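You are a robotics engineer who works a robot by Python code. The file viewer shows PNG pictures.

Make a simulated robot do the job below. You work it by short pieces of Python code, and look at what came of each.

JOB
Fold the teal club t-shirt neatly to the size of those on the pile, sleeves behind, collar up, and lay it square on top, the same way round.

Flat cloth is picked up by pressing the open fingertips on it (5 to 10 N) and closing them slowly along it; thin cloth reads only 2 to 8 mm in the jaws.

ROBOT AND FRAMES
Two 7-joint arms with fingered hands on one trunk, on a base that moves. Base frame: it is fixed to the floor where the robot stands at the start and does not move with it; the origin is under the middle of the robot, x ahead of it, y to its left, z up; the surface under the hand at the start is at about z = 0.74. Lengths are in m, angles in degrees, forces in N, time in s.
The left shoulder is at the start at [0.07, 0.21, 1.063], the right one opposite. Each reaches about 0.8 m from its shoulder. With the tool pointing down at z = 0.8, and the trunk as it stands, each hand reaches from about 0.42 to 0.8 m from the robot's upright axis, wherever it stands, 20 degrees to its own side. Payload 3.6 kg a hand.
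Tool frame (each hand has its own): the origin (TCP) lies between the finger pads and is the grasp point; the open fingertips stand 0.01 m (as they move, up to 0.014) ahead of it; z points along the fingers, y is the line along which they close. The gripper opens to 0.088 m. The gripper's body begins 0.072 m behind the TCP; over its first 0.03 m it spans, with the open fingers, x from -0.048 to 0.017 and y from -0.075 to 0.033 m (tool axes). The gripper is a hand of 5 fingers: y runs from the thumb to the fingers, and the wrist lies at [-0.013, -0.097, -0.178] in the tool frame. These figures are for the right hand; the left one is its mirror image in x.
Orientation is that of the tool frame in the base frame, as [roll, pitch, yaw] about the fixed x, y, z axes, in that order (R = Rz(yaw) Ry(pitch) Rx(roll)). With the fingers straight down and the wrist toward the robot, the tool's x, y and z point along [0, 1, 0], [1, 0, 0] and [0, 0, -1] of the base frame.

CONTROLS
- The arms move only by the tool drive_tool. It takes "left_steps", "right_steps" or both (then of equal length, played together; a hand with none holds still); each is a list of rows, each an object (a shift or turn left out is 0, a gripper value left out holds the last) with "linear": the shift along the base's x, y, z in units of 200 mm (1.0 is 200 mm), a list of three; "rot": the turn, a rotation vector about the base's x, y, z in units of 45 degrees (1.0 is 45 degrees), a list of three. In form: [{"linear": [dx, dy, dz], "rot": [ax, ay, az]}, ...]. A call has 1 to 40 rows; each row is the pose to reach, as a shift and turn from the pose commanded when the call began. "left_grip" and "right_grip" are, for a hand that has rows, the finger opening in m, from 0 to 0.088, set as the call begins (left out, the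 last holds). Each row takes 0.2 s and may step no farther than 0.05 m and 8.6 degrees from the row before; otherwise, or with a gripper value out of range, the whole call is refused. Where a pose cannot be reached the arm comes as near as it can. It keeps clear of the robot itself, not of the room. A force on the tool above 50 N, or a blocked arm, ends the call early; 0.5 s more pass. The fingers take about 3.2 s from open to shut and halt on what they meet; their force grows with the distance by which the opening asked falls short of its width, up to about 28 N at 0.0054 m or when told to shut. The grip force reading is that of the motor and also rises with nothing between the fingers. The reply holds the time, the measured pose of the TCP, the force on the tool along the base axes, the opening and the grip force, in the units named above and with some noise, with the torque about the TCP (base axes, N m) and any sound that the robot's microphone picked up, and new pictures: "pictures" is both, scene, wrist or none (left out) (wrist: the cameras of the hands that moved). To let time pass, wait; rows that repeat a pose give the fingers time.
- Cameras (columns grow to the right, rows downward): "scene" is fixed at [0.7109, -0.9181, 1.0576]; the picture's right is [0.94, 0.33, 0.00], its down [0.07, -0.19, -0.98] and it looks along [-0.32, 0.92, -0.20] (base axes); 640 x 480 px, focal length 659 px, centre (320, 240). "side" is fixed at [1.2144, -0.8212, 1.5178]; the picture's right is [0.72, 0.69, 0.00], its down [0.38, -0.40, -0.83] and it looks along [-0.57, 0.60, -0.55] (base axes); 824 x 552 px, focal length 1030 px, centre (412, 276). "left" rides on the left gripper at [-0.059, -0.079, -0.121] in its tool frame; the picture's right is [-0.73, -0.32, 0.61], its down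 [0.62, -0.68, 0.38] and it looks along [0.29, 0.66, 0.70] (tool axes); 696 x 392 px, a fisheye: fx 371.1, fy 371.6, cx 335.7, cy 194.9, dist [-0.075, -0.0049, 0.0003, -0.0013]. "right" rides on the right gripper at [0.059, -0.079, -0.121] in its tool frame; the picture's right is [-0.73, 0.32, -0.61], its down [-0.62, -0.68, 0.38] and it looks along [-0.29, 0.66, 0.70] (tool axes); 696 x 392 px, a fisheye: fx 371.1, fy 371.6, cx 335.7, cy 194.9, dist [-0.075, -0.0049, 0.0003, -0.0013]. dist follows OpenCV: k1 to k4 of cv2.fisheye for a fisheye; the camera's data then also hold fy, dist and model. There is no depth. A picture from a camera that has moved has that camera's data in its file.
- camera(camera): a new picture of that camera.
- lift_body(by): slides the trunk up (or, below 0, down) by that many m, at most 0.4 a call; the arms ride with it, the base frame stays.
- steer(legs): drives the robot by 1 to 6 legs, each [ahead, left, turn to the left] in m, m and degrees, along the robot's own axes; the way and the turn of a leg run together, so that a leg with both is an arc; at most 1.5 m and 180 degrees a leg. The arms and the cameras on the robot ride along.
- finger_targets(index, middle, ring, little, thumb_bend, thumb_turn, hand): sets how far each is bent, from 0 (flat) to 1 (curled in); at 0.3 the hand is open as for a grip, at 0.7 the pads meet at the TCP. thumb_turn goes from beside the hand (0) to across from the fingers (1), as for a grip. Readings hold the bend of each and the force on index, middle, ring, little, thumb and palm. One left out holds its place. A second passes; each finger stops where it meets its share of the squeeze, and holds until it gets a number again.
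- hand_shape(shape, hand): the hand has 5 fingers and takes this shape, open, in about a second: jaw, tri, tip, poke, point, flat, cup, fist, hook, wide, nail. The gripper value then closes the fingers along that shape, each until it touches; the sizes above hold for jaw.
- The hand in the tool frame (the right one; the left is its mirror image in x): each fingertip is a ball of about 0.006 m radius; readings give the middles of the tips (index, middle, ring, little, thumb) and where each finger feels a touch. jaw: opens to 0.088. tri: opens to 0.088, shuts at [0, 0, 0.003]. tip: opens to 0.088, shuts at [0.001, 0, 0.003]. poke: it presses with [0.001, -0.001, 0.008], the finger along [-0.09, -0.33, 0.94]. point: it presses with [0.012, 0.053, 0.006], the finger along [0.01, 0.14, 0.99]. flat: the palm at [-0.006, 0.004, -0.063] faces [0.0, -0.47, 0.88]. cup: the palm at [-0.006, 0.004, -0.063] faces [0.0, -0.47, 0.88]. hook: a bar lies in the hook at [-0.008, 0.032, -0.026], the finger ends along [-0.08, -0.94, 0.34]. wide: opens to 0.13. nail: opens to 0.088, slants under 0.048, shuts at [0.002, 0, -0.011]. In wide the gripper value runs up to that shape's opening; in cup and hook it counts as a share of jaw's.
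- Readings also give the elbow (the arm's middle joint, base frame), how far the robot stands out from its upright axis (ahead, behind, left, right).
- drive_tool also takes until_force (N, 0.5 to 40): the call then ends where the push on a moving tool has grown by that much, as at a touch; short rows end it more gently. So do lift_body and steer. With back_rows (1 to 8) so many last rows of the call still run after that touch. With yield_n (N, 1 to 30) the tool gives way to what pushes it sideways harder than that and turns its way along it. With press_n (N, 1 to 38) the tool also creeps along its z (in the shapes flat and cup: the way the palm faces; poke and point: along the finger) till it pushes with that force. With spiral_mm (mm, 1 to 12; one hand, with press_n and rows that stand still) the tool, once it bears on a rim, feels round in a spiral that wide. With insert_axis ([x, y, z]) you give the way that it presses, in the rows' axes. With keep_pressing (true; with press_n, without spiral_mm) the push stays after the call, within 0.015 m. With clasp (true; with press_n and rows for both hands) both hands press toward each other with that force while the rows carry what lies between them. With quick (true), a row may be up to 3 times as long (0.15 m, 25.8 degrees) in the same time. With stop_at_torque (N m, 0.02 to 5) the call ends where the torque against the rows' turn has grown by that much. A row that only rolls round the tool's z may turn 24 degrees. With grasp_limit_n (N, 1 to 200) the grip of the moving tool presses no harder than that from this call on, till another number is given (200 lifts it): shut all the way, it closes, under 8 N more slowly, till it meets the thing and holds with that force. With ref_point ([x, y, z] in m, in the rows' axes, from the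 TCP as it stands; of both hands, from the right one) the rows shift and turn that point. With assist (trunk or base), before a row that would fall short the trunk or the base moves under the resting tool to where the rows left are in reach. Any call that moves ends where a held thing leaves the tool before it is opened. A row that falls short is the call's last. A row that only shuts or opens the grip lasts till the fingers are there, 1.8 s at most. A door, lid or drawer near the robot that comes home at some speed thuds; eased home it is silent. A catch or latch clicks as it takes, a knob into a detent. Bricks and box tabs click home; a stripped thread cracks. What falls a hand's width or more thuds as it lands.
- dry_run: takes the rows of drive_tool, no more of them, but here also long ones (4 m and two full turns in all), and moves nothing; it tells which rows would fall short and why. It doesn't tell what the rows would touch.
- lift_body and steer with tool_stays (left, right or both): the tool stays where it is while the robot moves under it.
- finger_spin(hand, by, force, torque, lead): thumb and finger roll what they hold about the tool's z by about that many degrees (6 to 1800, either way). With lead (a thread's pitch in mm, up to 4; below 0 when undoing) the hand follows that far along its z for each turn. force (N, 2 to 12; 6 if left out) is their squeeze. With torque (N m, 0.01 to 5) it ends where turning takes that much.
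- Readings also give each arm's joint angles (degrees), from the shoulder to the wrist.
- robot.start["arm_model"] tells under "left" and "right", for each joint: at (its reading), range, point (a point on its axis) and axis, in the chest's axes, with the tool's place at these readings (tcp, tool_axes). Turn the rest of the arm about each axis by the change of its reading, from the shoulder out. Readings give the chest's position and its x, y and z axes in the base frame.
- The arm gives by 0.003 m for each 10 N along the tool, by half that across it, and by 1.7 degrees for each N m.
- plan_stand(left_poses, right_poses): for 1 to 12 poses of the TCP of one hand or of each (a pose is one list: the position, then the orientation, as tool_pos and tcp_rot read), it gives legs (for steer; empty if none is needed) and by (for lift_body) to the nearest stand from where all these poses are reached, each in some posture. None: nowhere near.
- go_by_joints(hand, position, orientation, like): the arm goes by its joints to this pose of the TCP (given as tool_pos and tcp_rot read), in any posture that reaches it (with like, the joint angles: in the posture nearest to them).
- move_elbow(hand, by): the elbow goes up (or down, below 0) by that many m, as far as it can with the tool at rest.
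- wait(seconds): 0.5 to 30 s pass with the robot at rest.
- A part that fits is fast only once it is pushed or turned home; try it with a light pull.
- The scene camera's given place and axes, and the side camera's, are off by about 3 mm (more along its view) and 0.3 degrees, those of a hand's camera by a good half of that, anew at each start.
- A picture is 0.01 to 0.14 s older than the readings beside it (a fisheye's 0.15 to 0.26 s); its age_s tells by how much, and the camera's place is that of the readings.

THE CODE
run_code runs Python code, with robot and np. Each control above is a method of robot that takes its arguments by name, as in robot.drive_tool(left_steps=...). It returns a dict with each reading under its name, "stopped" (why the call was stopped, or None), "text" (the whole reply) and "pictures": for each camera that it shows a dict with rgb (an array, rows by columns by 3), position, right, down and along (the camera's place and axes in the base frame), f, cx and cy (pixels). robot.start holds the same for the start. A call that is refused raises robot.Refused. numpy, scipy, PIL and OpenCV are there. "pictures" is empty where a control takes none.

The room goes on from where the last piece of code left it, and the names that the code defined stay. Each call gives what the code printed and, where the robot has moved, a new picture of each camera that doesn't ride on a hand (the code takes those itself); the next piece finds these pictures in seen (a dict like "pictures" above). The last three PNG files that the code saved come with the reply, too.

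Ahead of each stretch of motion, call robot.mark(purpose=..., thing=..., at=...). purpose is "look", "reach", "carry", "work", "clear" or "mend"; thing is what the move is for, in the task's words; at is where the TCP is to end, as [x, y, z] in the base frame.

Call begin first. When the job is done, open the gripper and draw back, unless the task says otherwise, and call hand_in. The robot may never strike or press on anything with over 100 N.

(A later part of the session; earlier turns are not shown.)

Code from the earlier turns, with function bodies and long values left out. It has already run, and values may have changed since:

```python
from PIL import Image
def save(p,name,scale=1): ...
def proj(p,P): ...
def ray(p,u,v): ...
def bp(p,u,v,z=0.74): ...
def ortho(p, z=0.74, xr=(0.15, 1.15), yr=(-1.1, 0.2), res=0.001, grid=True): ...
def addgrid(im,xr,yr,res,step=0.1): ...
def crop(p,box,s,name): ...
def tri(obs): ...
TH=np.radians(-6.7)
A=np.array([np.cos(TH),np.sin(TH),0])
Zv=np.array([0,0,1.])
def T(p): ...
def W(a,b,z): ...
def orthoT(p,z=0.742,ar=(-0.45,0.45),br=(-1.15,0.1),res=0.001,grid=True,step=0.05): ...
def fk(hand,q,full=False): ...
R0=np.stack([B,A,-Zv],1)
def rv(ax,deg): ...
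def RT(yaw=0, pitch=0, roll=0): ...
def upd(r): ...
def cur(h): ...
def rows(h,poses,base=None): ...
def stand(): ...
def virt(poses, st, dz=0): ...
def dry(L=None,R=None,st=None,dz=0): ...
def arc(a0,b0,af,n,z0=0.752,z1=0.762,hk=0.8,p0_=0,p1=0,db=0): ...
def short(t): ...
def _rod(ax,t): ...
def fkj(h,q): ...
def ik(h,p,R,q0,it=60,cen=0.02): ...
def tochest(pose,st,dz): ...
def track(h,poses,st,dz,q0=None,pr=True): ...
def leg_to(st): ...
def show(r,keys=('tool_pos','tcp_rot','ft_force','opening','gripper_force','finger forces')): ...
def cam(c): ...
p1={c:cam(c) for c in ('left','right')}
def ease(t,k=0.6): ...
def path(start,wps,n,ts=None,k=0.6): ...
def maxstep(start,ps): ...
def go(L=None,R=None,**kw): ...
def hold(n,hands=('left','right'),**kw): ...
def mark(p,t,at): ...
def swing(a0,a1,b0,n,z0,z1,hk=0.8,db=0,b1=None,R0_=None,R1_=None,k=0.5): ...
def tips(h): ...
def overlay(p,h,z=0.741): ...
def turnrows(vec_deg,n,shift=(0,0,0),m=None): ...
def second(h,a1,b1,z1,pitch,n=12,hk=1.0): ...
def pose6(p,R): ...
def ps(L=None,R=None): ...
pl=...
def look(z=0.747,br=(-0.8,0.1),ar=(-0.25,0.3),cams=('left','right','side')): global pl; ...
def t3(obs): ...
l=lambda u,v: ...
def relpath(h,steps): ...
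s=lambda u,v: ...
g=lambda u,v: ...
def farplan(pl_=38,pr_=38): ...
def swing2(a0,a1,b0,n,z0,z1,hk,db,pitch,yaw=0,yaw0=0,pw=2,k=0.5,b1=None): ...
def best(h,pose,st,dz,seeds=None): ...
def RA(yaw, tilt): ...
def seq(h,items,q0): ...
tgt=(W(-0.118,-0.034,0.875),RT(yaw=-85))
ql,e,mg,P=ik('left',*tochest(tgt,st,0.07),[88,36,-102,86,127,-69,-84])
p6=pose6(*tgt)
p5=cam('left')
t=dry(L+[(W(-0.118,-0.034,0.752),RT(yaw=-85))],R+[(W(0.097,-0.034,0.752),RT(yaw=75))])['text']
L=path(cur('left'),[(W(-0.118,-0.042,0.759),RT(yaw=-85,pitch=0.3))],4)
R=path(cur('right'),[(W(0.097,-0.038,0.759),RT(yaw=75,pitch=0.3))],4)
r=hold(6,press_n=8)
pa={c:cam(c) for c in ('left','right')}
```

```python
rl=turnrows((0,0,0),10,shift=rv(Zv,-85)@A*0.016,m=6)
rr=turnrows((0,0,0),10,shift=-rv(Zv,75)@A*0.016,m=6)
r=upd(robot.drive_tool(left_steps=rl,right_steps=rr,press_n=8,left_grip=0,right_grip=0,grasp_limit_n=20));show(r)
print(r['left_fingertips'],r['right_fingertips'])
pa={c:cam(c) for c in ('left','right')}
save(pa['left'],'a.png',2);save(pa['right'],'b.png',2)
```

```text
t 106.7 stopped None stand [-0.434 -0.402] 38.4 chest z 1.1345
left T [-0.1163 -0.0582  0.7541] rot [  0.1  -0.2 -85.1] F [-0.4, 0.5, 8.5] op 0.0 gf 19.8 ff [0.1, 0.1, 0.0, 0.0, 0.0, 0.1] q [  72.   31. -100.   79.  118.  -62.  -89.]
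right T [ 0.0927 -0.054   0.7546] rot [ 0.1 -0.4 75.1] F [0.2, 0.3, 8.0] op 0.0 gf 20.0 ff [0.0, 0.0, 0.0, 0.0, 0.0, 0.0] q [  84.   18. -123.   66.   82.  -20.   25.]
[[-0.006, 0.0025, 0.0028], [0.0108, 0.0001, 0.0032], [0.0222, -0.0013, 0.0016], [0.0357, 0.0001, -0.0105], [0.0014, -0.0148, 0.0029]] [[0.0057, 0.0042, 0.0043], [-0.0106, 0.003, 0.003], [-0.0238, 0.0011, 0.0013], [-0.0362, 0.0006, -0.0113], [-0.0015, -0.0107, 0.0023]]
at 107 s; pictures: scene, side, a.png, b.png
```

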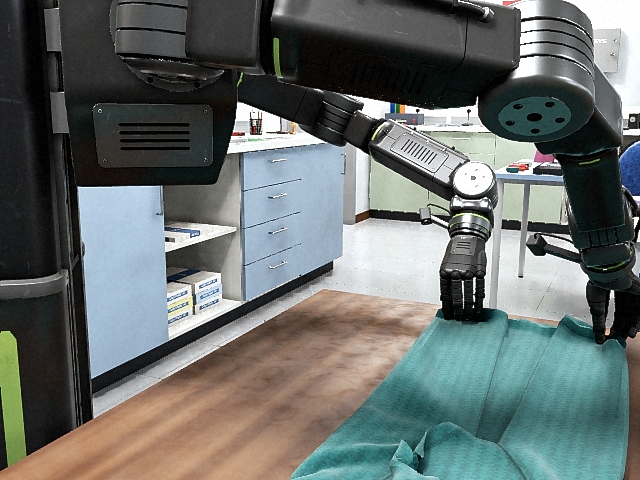

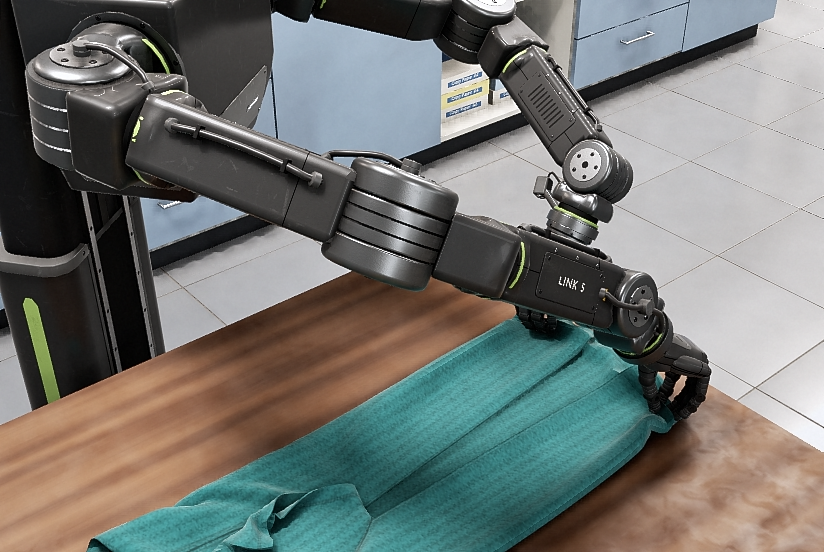

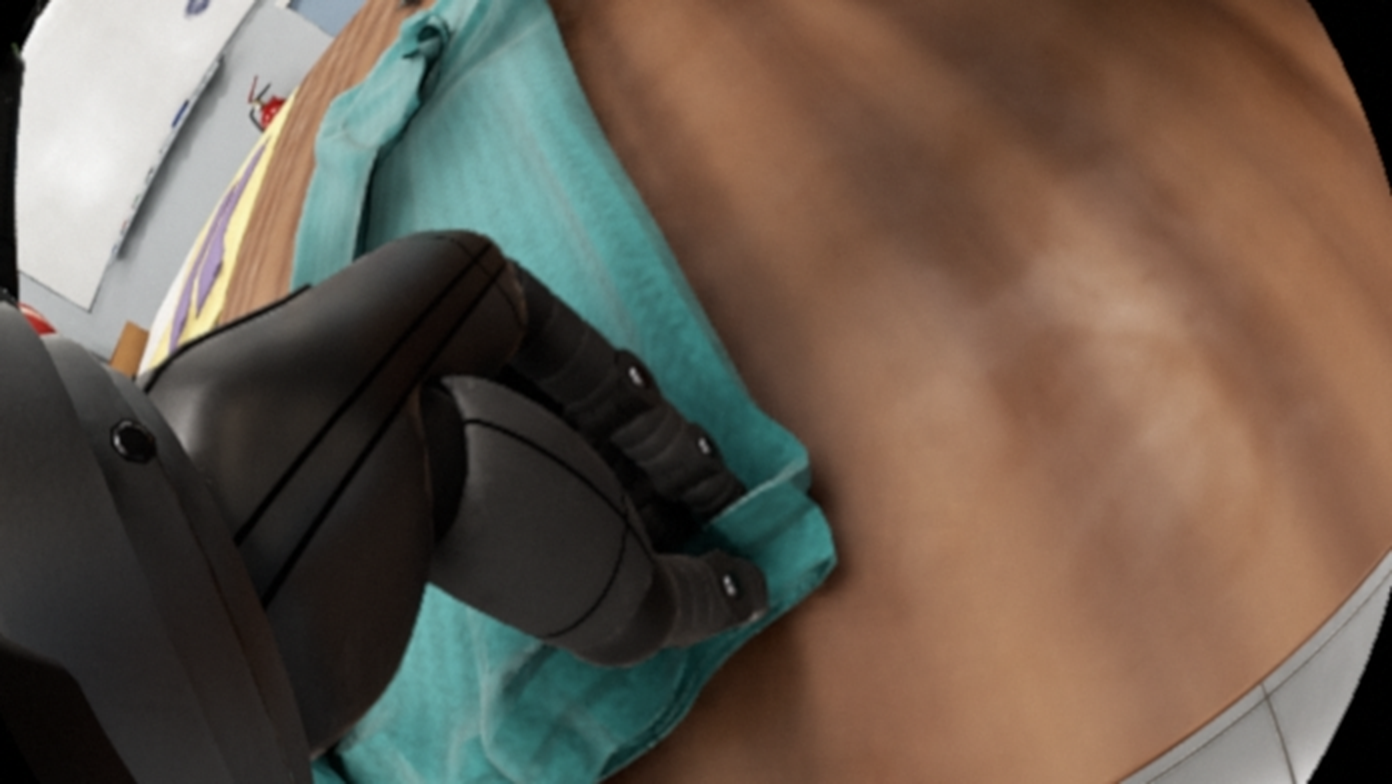

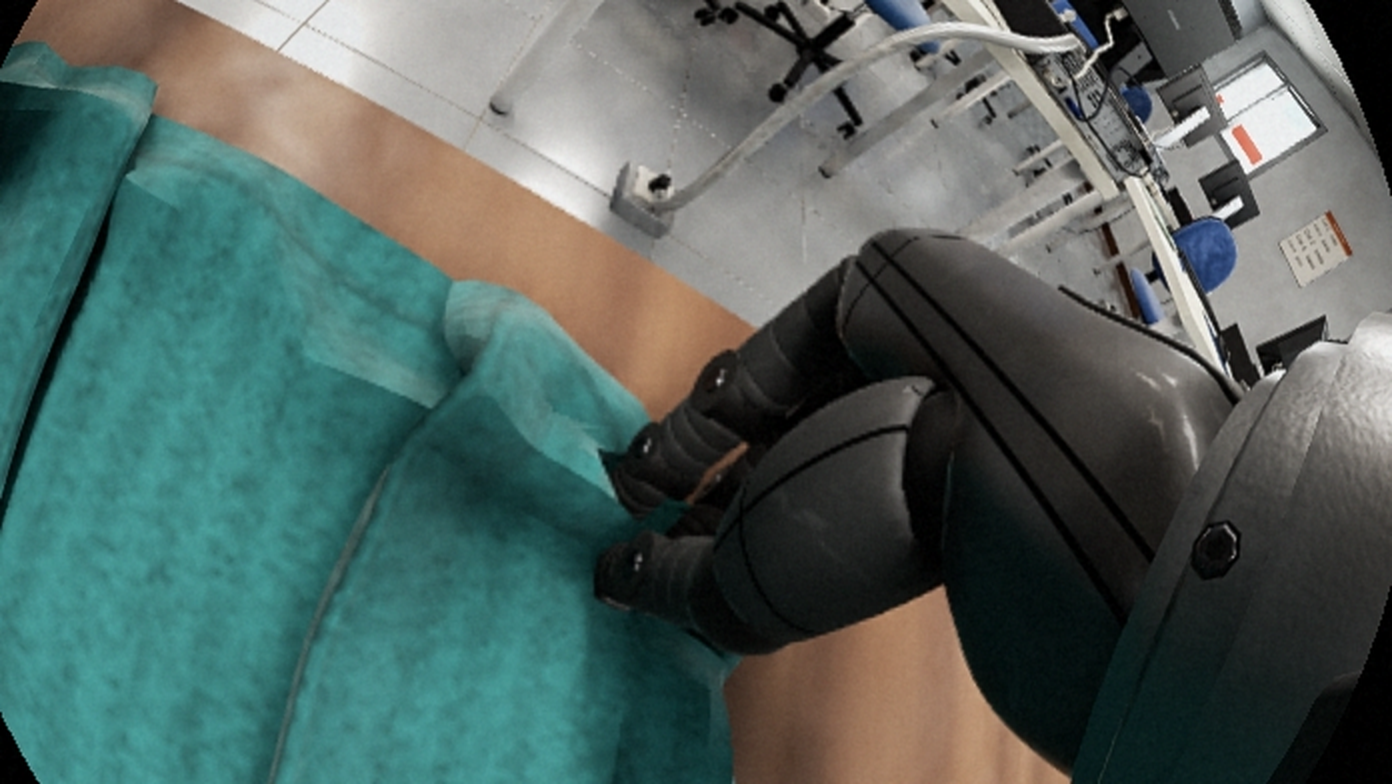

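```python
mark('work','hem of the teal t-shirt, folded up to the shoulders',W(0.097,-0.655,0.775))
L=path(cur('left'),[(W(-0.118,-0.075,0.80),RA(-85,0)),(W(-0.119,-0.15,0.885),RA(-85,0)),(W(-0.119,-0.25,0.965),RA(-85,0))],14)
R=path(cur('right'),[(W(0.095,-0.072,0.80),RA(75,0)),(W(0.096,-0.147,0.885),RA(75,4)),(W(0.096,-0.247,0.965),RA(75,12))],14)
t=dry(L,R)['text'];print(short(t),maxstep(cur('left'),L),maxstep(cur('right'),R))
if 'fall short' not in t:
    r=go(L,R);look();Image.fromarray(orthoT(pl['left'],z=0.765,br=(-1.25,-0.3),ar=(-0.45,0.25))).save('c.png')
```

```text
every row is in reach (np.float64(0.0286), np.float64(0.1)) (np.float64(0.0279), np.float64(1.5))
t 110.8 stopped None stand [-0.434 -0.402] 38.4 chest z 1.1337
left T [-0.1188 -0.2509  0.9618] rot [ -0.2   0.  -84.6] F [-0.6, 0.6, -0.2] op 0.0 gf 19.9 ff [0.1, 0.1, 0.0, 0.0, 0.1, 0.0] q [ 96.  21. -95. 110. 118. -56. -42.]
right T [ 0.0961 -0.2471  0.9617] rot [ 9.2 -8.8 74.4] F [0.2, 0.4, -0.6] op 0.0 gf 19.6 ff [0.1, 0.1, 0.0, 0.0, 0.0, 0.1] q [ 113.   69. -120.  118.   82.  -31.   18.]
at 111 s; pictures: scene, side, a.png, b.png, c.png
```

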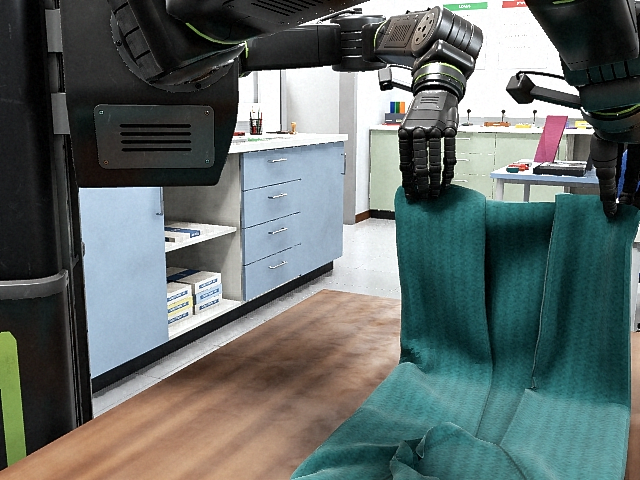

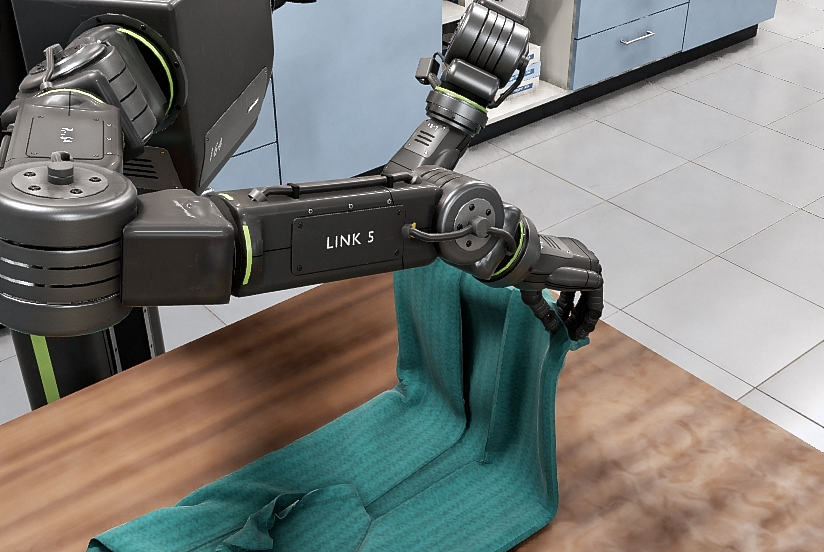

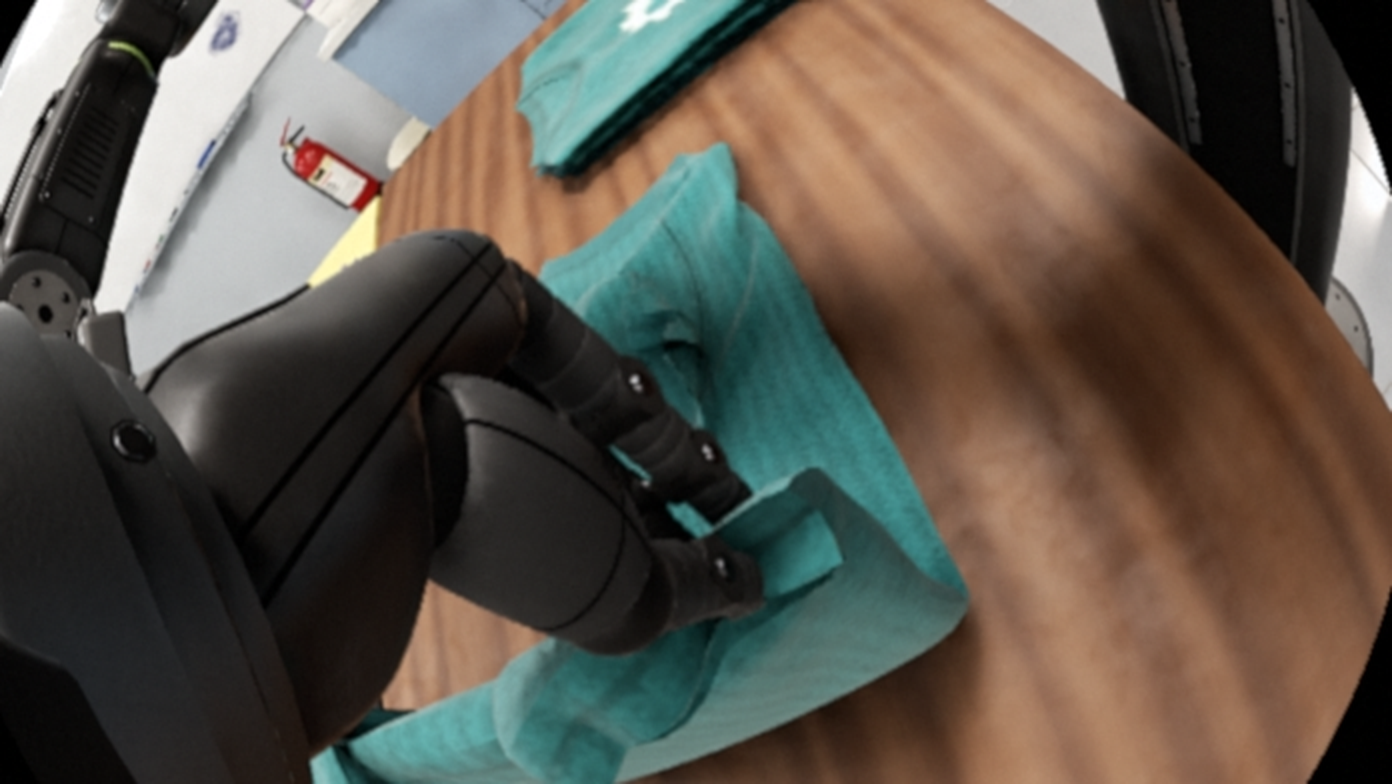

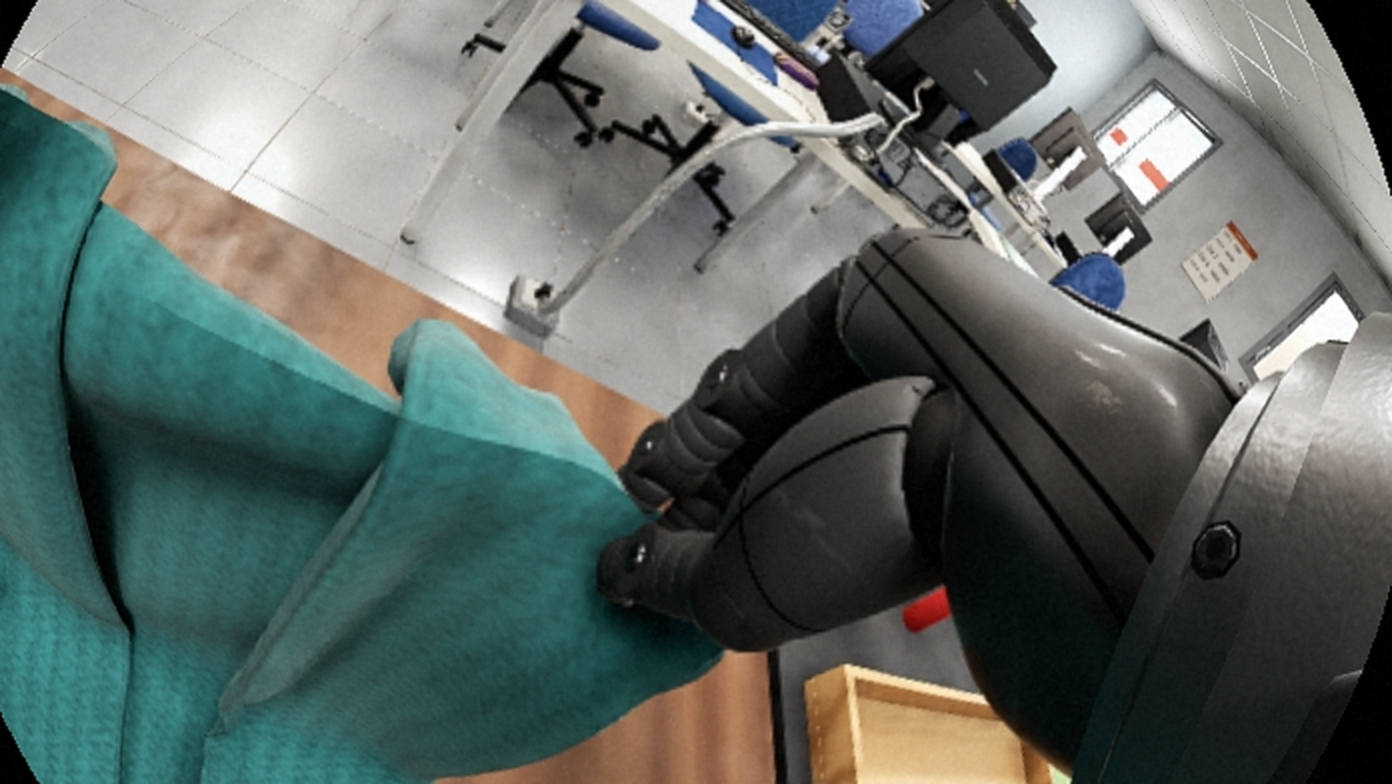

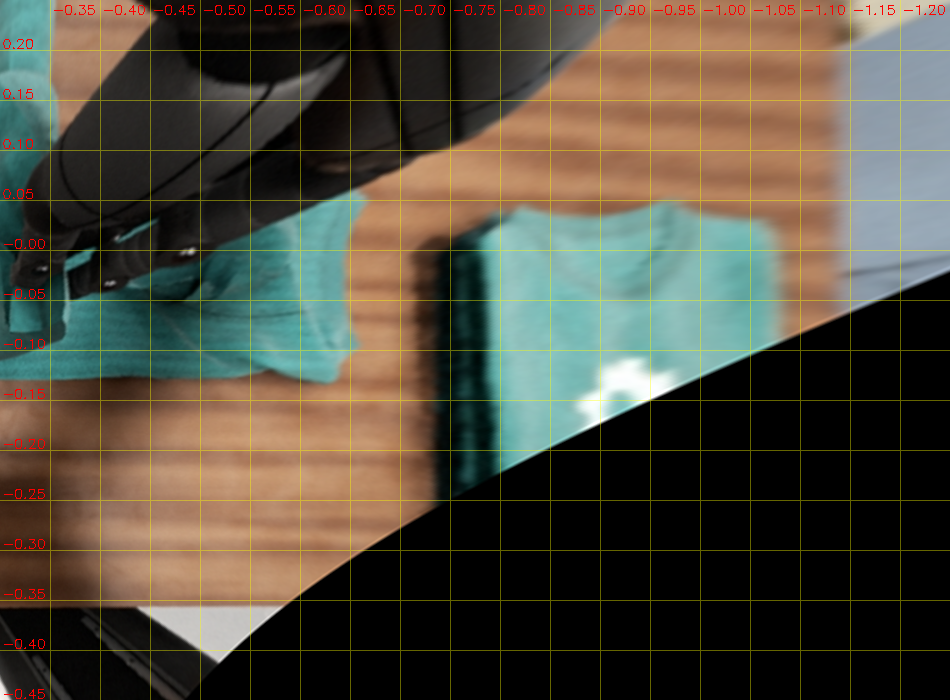

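```python
c,h=stand();t=T(c)
r=upd(robot.steer(legs=[leg_to((t[0],t[1]-0.25,h-np.degrees(TH)))]));show(r)
look();p6_=pl['left'];Image.fromarray(orthoT(pl['left'],z=0.768,br=(-1.25,-0.3),ar=(-0.45,0.25))).save('c.png')
```

```text
t 113.3 stopped None stand [-0.431 -0.649] 38.1 chest z 1.1337
left T [-0.1176 -0.4986  0.9613] rot [ -0.2   0.2 -84.7] F [-0.6, -0.1, 0.4] op 0.0 gf 20.1 ff [0.0, 0.0, 0.1, 0.0, 0.0, 0.1] q [ 96.  20. -95. 110. 118. -56. -42.]
right T [ 0.097  -0.495   0.9616] rot [ 9.2 -8.8 74.3] F [-0.7, -0.3, -0.9] op 0.0 gf 19.9 ff [0.0, 0.0, 0.1, 0.0, 0.0, 0.0] q [ 113.   69. -120.  118.   82.  -31.   18.]
at 113 s; pictures: scene, side, a.png, b.png, c.png
```

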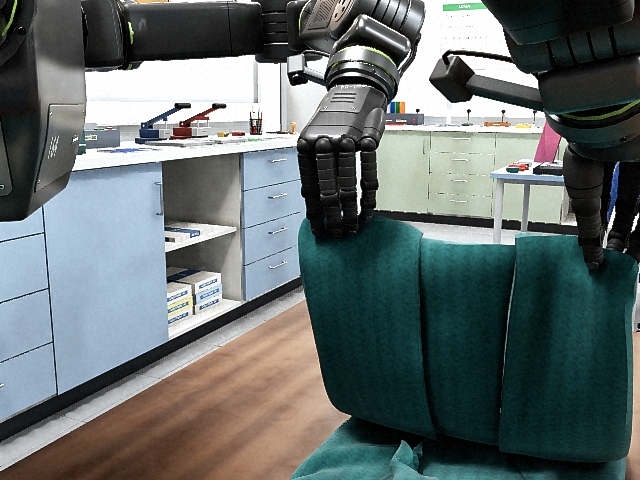

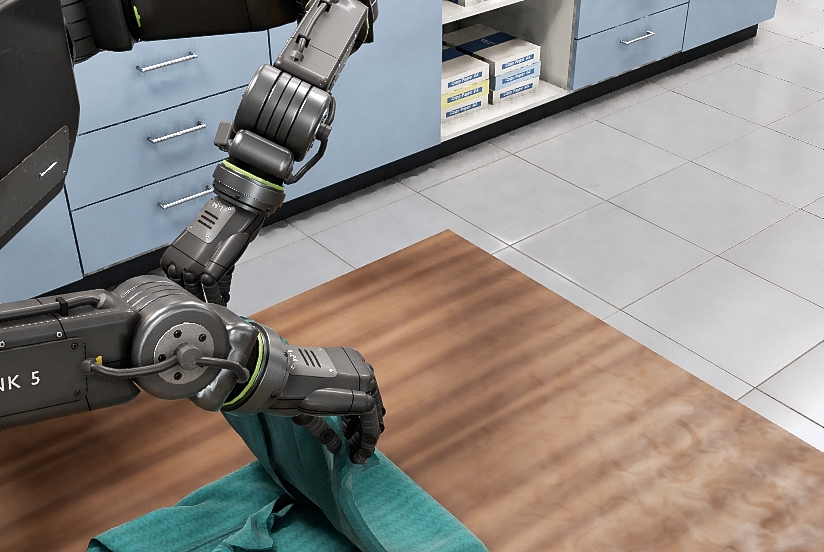

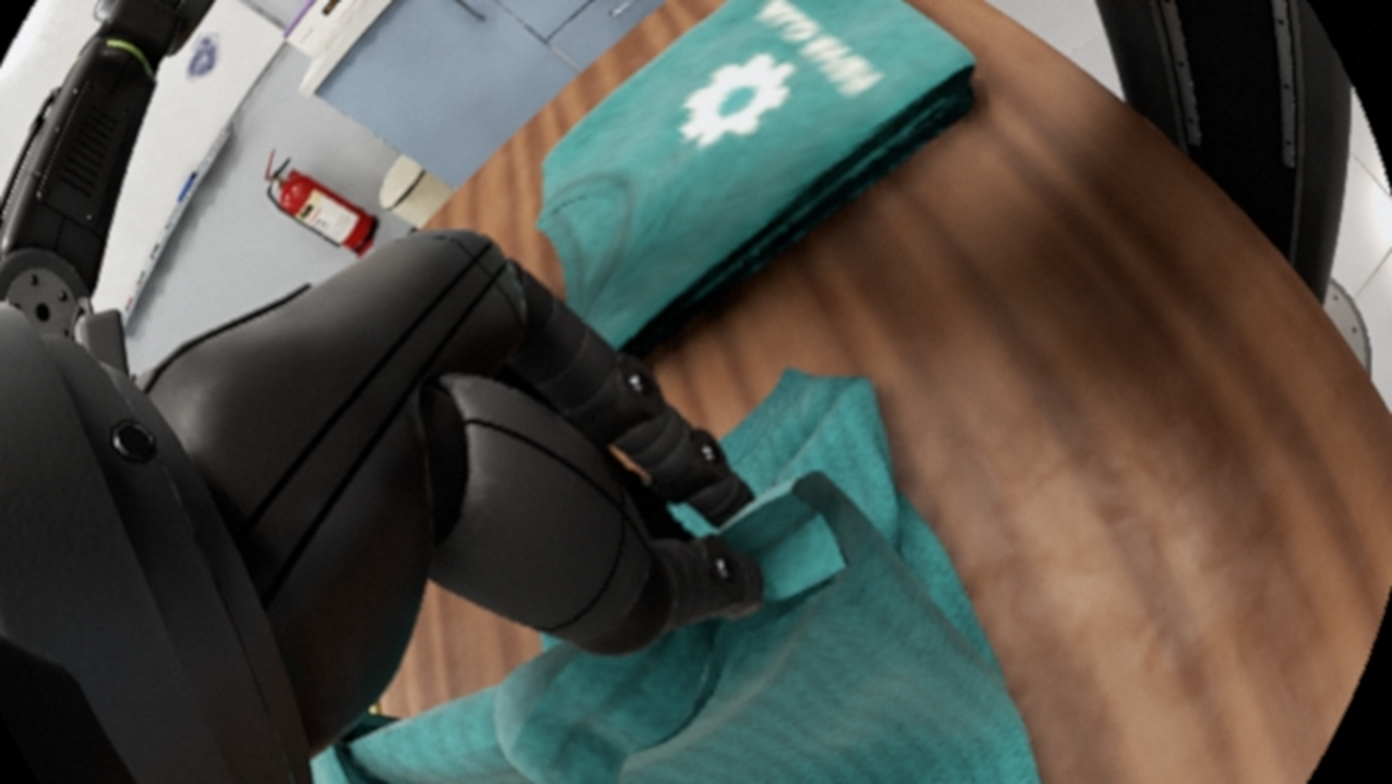

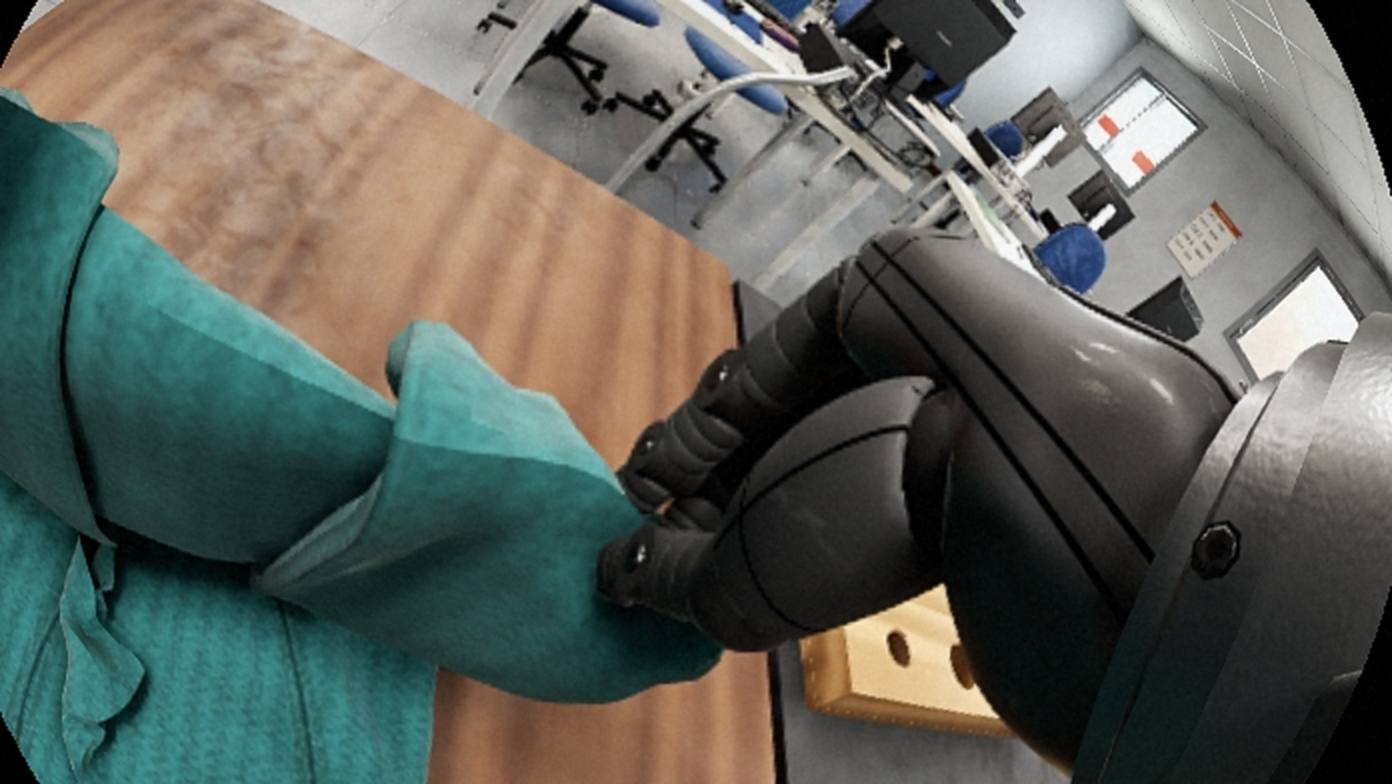

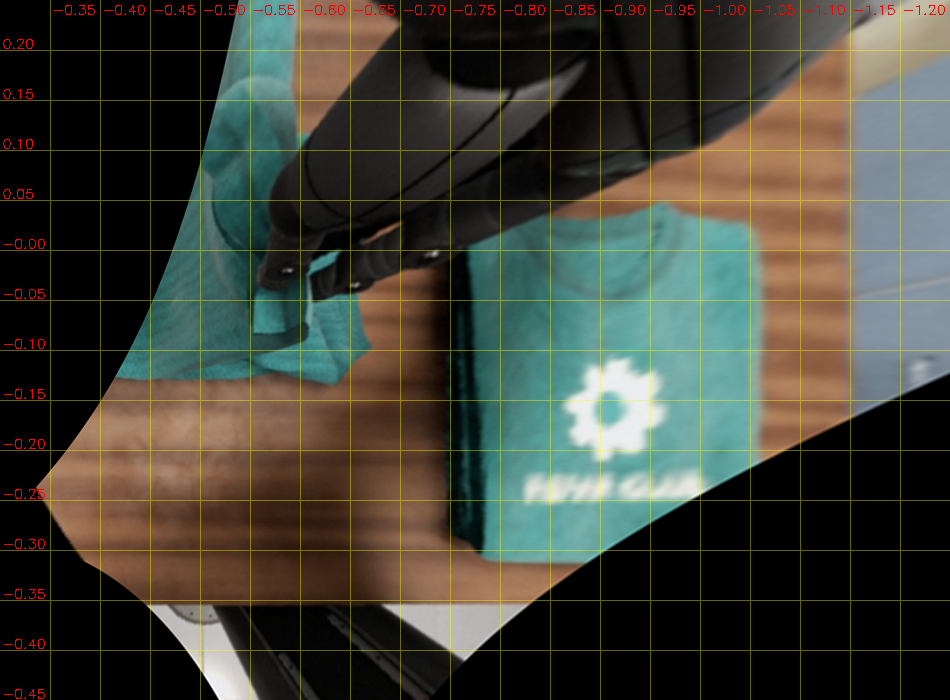

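```python
print('logo',t3([(p1['right'],771/2,717/2),(p6_,738/2,100/2)]))
print('pile far-left corner',t3([(p1['right'],708/2,446/2),(p5,472/2,45/2)]))
for z in (0.74,0.76,0.773):
    print(z,[T(bp(p6_,u/2,v/2,z)).round(3)[:2] for u,v in ((975,62),(974,100),(900,0),(545,165),(538,225),(728,0),(620,350))])
print('neck near',T(bp(p6_,786/2,370/2,0.743)),'corner',T(bp(p6_,868/2,379/2,0.752)))
Image.fromarray(orthoT(p6_,z=0.773,br=(-1.12,-0.68),ar=(-0.38,0.1),res=0.0005)).save('a.png')
def layrows():
    L=path(cur('left'),[(W(-0.118,-0.575,0.895),RA(-85,14)),(W(-0.118,-0.625,0.83),RA(-85,28)),(W(-0.117,-0.646,0.776),RA(-85,36))],14)
    R=path(cur('right'),[(W(0.097,-0.572,0.895),RA(75,22)),(W(0.097,-0.622,0.83),RA(75,30)),(W(0.096,-0.643,0.778),RA(75,34))],14)
    return L,R
L,R=layrows()
for st in (None,(-0.50,-0.86,35),(-0.50,-0.88,38),(-0.51,-0.88,35)):
    print(st,short(dry([cur('left')]+L,[cur('right')]+R,st)['text']))
```

```text
logo (array([-0.1591, -0.9042,  0.7717]), array([0.002, 0.002]))
pile far-left corner (array([ 0.0201, -0.7672,  0.7687]), array([0.0021, 0.0021]))
0.74 [array([-0.317, -0.811]), array([-0.293, -0.781]), array([-0.323, -0.928]), array([ 0.042, -1.091]), array([ 0.066, -1.007]), array([-0.215, -1.113]), array([ 0.017, -0.794])]
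0.76 [array([-0.309, -0.789]), array([-0.287, -0.76 ]), array([-0.315, -0.898]), array([ 0.029, -1.052]), array([ 0.051, -0.973]), array([-0.213, -1.073]), array([ 0.005, -0.773])]
0.773 [array([-0.304, -0.774]), array([-0.282, -0.747]), array([-0.309, -0.879]), array([ 0.02 , -1.027]), array([ 0.042, -0.951]), array([-0.212, -1.047]), array([-0.002, -0.759])]
neck near [-0.0895 -0.689   0.743 ] corner [-0.1314 -0.6447  0.752 ]
None left hand would fall short: row 15 (row 15: the arm would meet the robot's body; short by 0.01 m and 1.0 degrees
(-0.5, -0.86, 35) every row is in reach
(-0.5, -0.88, 38) every row is in reach
(-0.51, -0.88, 35) every row is in reach
at 113 s; pictures: scene, side, a.png
```

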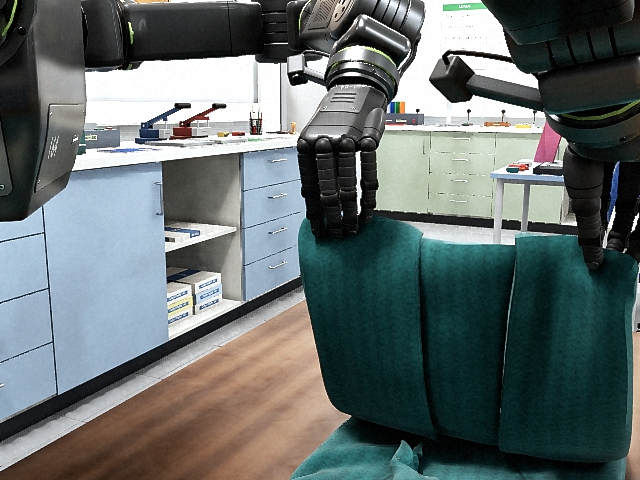

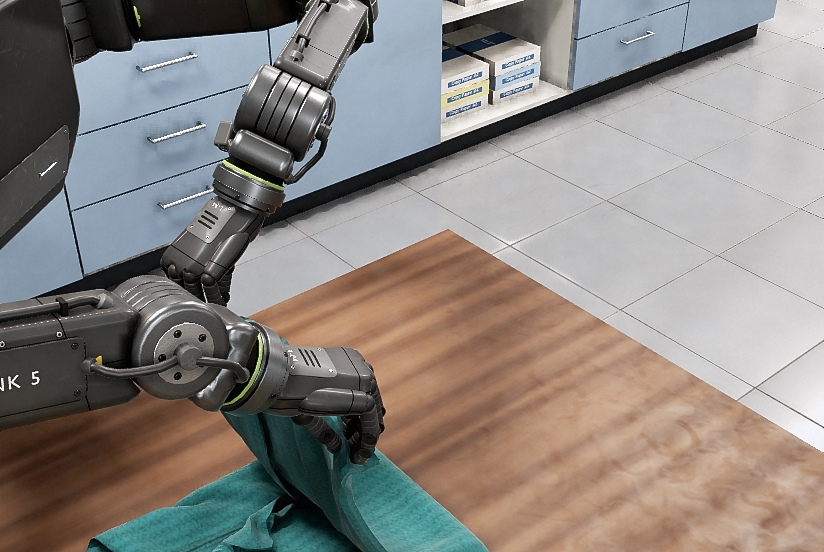

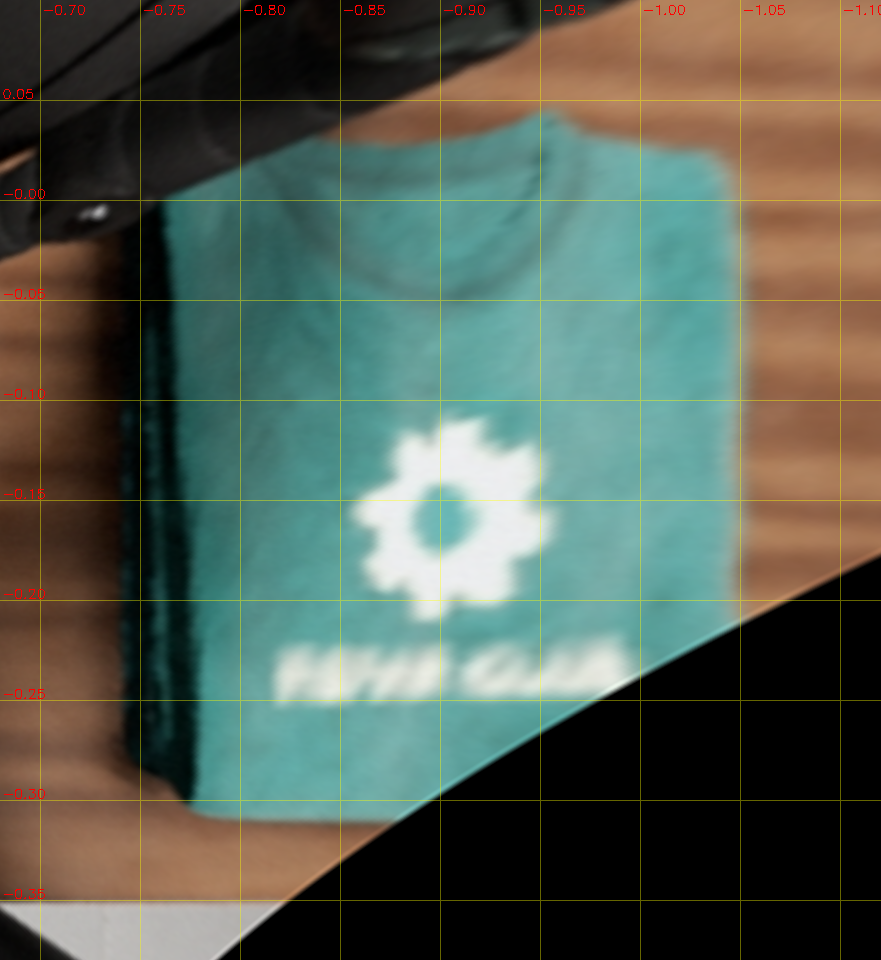

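```python
def probe(st,dz=0):
    # poses that only stands near st reach: both hands far out in front of that stand
    c=W(st[0],st[1],0);M=rv(Zv,st[2]+np.degrees(TH));Rr=rv(Zv,st[2])@R0
    Ls=[(c+M@np.array([x,0.21,z]),Rr) for x,z in ((0.70,0.9),(0.43,0.9))];Rs=[(c+M@np.array([x,-0.21,z]),Rr) for x,z in ((0.70,0.9),(0.43,0.9))]
    return ps(Ls,Rs)
for st in ((-0.50,-0.88,38),(-0.52,-0.98,38),(-0.58,-1.05,38),(-0.6,-0.95,0),(-0.7,-1.0,0),(-0.55,-0.95,0),(-0.75,-1.1,0)):
    print(st,probe(st))
```

```text
(-0.5, -0.88, 38) (array([-0.431, -0.649]), np.float64(38.1), 0.2)
(-0.52, -0.98, 38) (array([-0.431, -0.649]), np.float64(38.1), 0.2)
(-0.58, -1.05, 38) (array([-0.444, -0.754]), np.float64(38.1), 0.2)
(-0.6, -0.95, 0) (array([-0.444, -0.754]), np.float64(8.1), 0.1)
(-0.7, -1.0, 0) (array([-0.398, -0.813]), np.float64(23.1), 0.2)
(-0.55, -0.95, 0) (array([-0.444, -0.754]), np.float64(8.1), 0.0)
(-0.75, -1.1, 0) (array([-0.457, -0.86 ]), np.float64(23.1), 0.2)
at 113 s; pictures: scene, side
```

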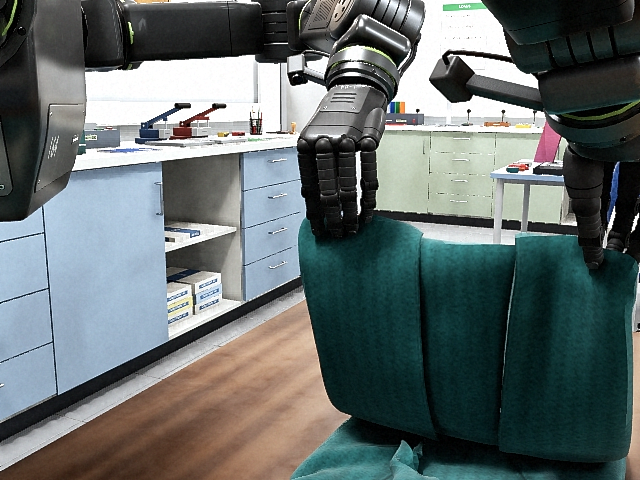

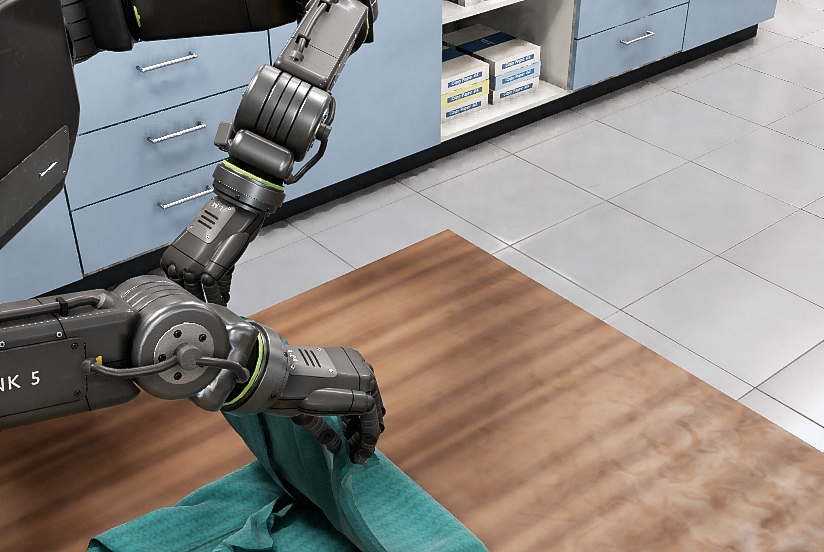

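```python
r=upd(robot.steer(legs=[leg_to((-0.50,-0.875,37))],tool_stays='both'));show(r)
L=path(cur('left'),[(W(-0.118,-0.572,0.895),RA(-85,14)),(W(-0.118,-0.62,0.83),RA(-85,28)),(W(-0.117,-0.64,0.778),RA(-85,38))],14)
R=path(cur('right'),[(W(0.097,-0.57,0.895),RA(75,22)),(W(0.097,-0.619,0.83),RA(75,29)),(W(0.096,-0.64,0.78),RA(75,32))],14)
t=dry(L,R)['text'];print(short(t),maxstep(cur('left'),L),maxstep(cur('right'),R))
# lowest points of the right wrist and camera at the end, against the pile (top 0.773)
for h,(p,Rr) in (('left',L[-1]),('right',R[-1])):
    sx=1 if h=='right' else -1
    print(h,'wrist',T(p+Rr@np.array([-0.013*sx,-0.097,-0.178])),'cam',T(p+Rr@np.array([0.059*sx,-0.079,-0.121])),'thumb base',T(p+Rr@np.array([0,-0.057,-0.08])))
```

```text
t 119.0 stopped None stand [-0.496 -0.872] 36.9 chest z 1.1328
left T [-0.1182 -0.4945  0.9614] rot [ -0.1   0.2 -84.5] F [-0.4, -0.5, -0.4] op 0.0 gf 19.8 ff [0.0, 0.1, 0.0, 0.0, 0.0, 0.0] q [ 96.  27. -99.  70. 134. -80. -84.]
right T [ 0.096  -0.4907  0.9614] rot [ 9.2 -8.7 74.4] F [-0.4, -0.3, -0.7] op 0.0 gf 19.7 ff [0.1, 0.0, 0.1, 0.0, 0.0, 0.0] q [  95.   22. -104.   60.  105.  -34.   -3.]
every row is in reach (np.float64(0.0225), np.float64(3.8)) (np.float64(0.0224), np.float64(2.1))
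left wrist [-0.1125 -0.6725  0.9785] cam [-0.1827 -0.6565  0.9186] thumb base [-0.122  -0.6445  0.876 ]
right wrist [ 0.0835 -0.8166  0.8795] cam [ 0.0186 -0.7559  0.8503] thumb base [ 0.0812 -0.7291  0.8187]
at 119 s; pictures: scene, side
```

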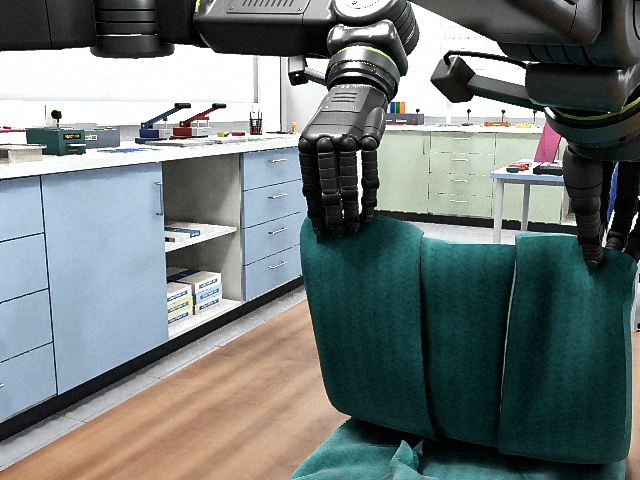

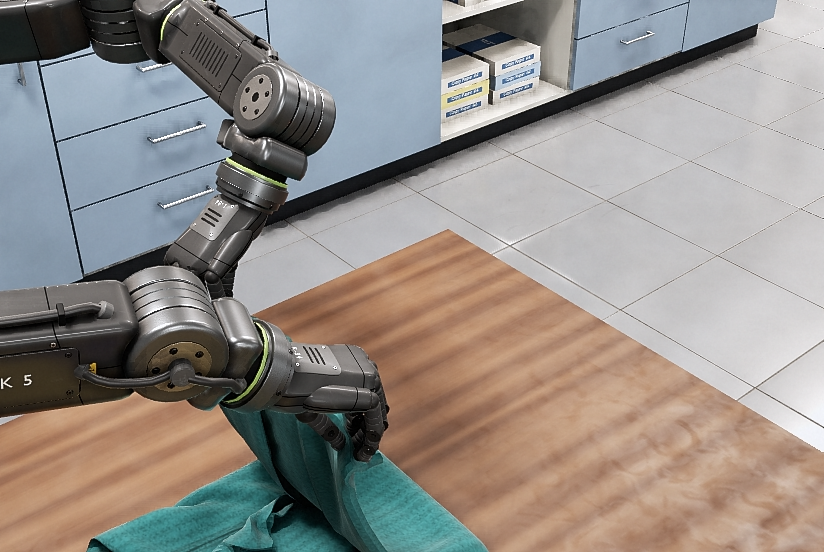

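```python
r=go(L,R);look(z=0.755,ar=(-0.2,0.2),br=(-0.8,-0.2));print(r['right_elbow'],r['left_elbow'])
```

```text
t 122.4 stopped None stand [-0.496 -0.872] 36.9 chest z 1.1321
left T [-0.1167 -0.6411  0.7786] rot [ 33.6  24.4 -81.5] F [-2.2, -0.1, 1.0] op 0.0 gf 20.3 ff [0.0, 0.0, 0.0, 0.0, 0.0, 0.0] q [  89.   -0. -117.   85.   88.  -62.  -36.]
right T [ 0.0961 -0.641   0.7796] rot [ 24.8 -23.8  72.7] F [-0.2, 0.3, 0.0] op 0.0 gf 19.3 ff [0.0, 0.0, 0.1, 0.0, 0.1, 0.1] q [ 42.  45. -61.  77. 123. -17. -60.]
[0.525, -0.956, 0.968] [0.345, -0.373, 1.112]
at 122 s; pictures: scene, side, a.png, b.png, c.png
```

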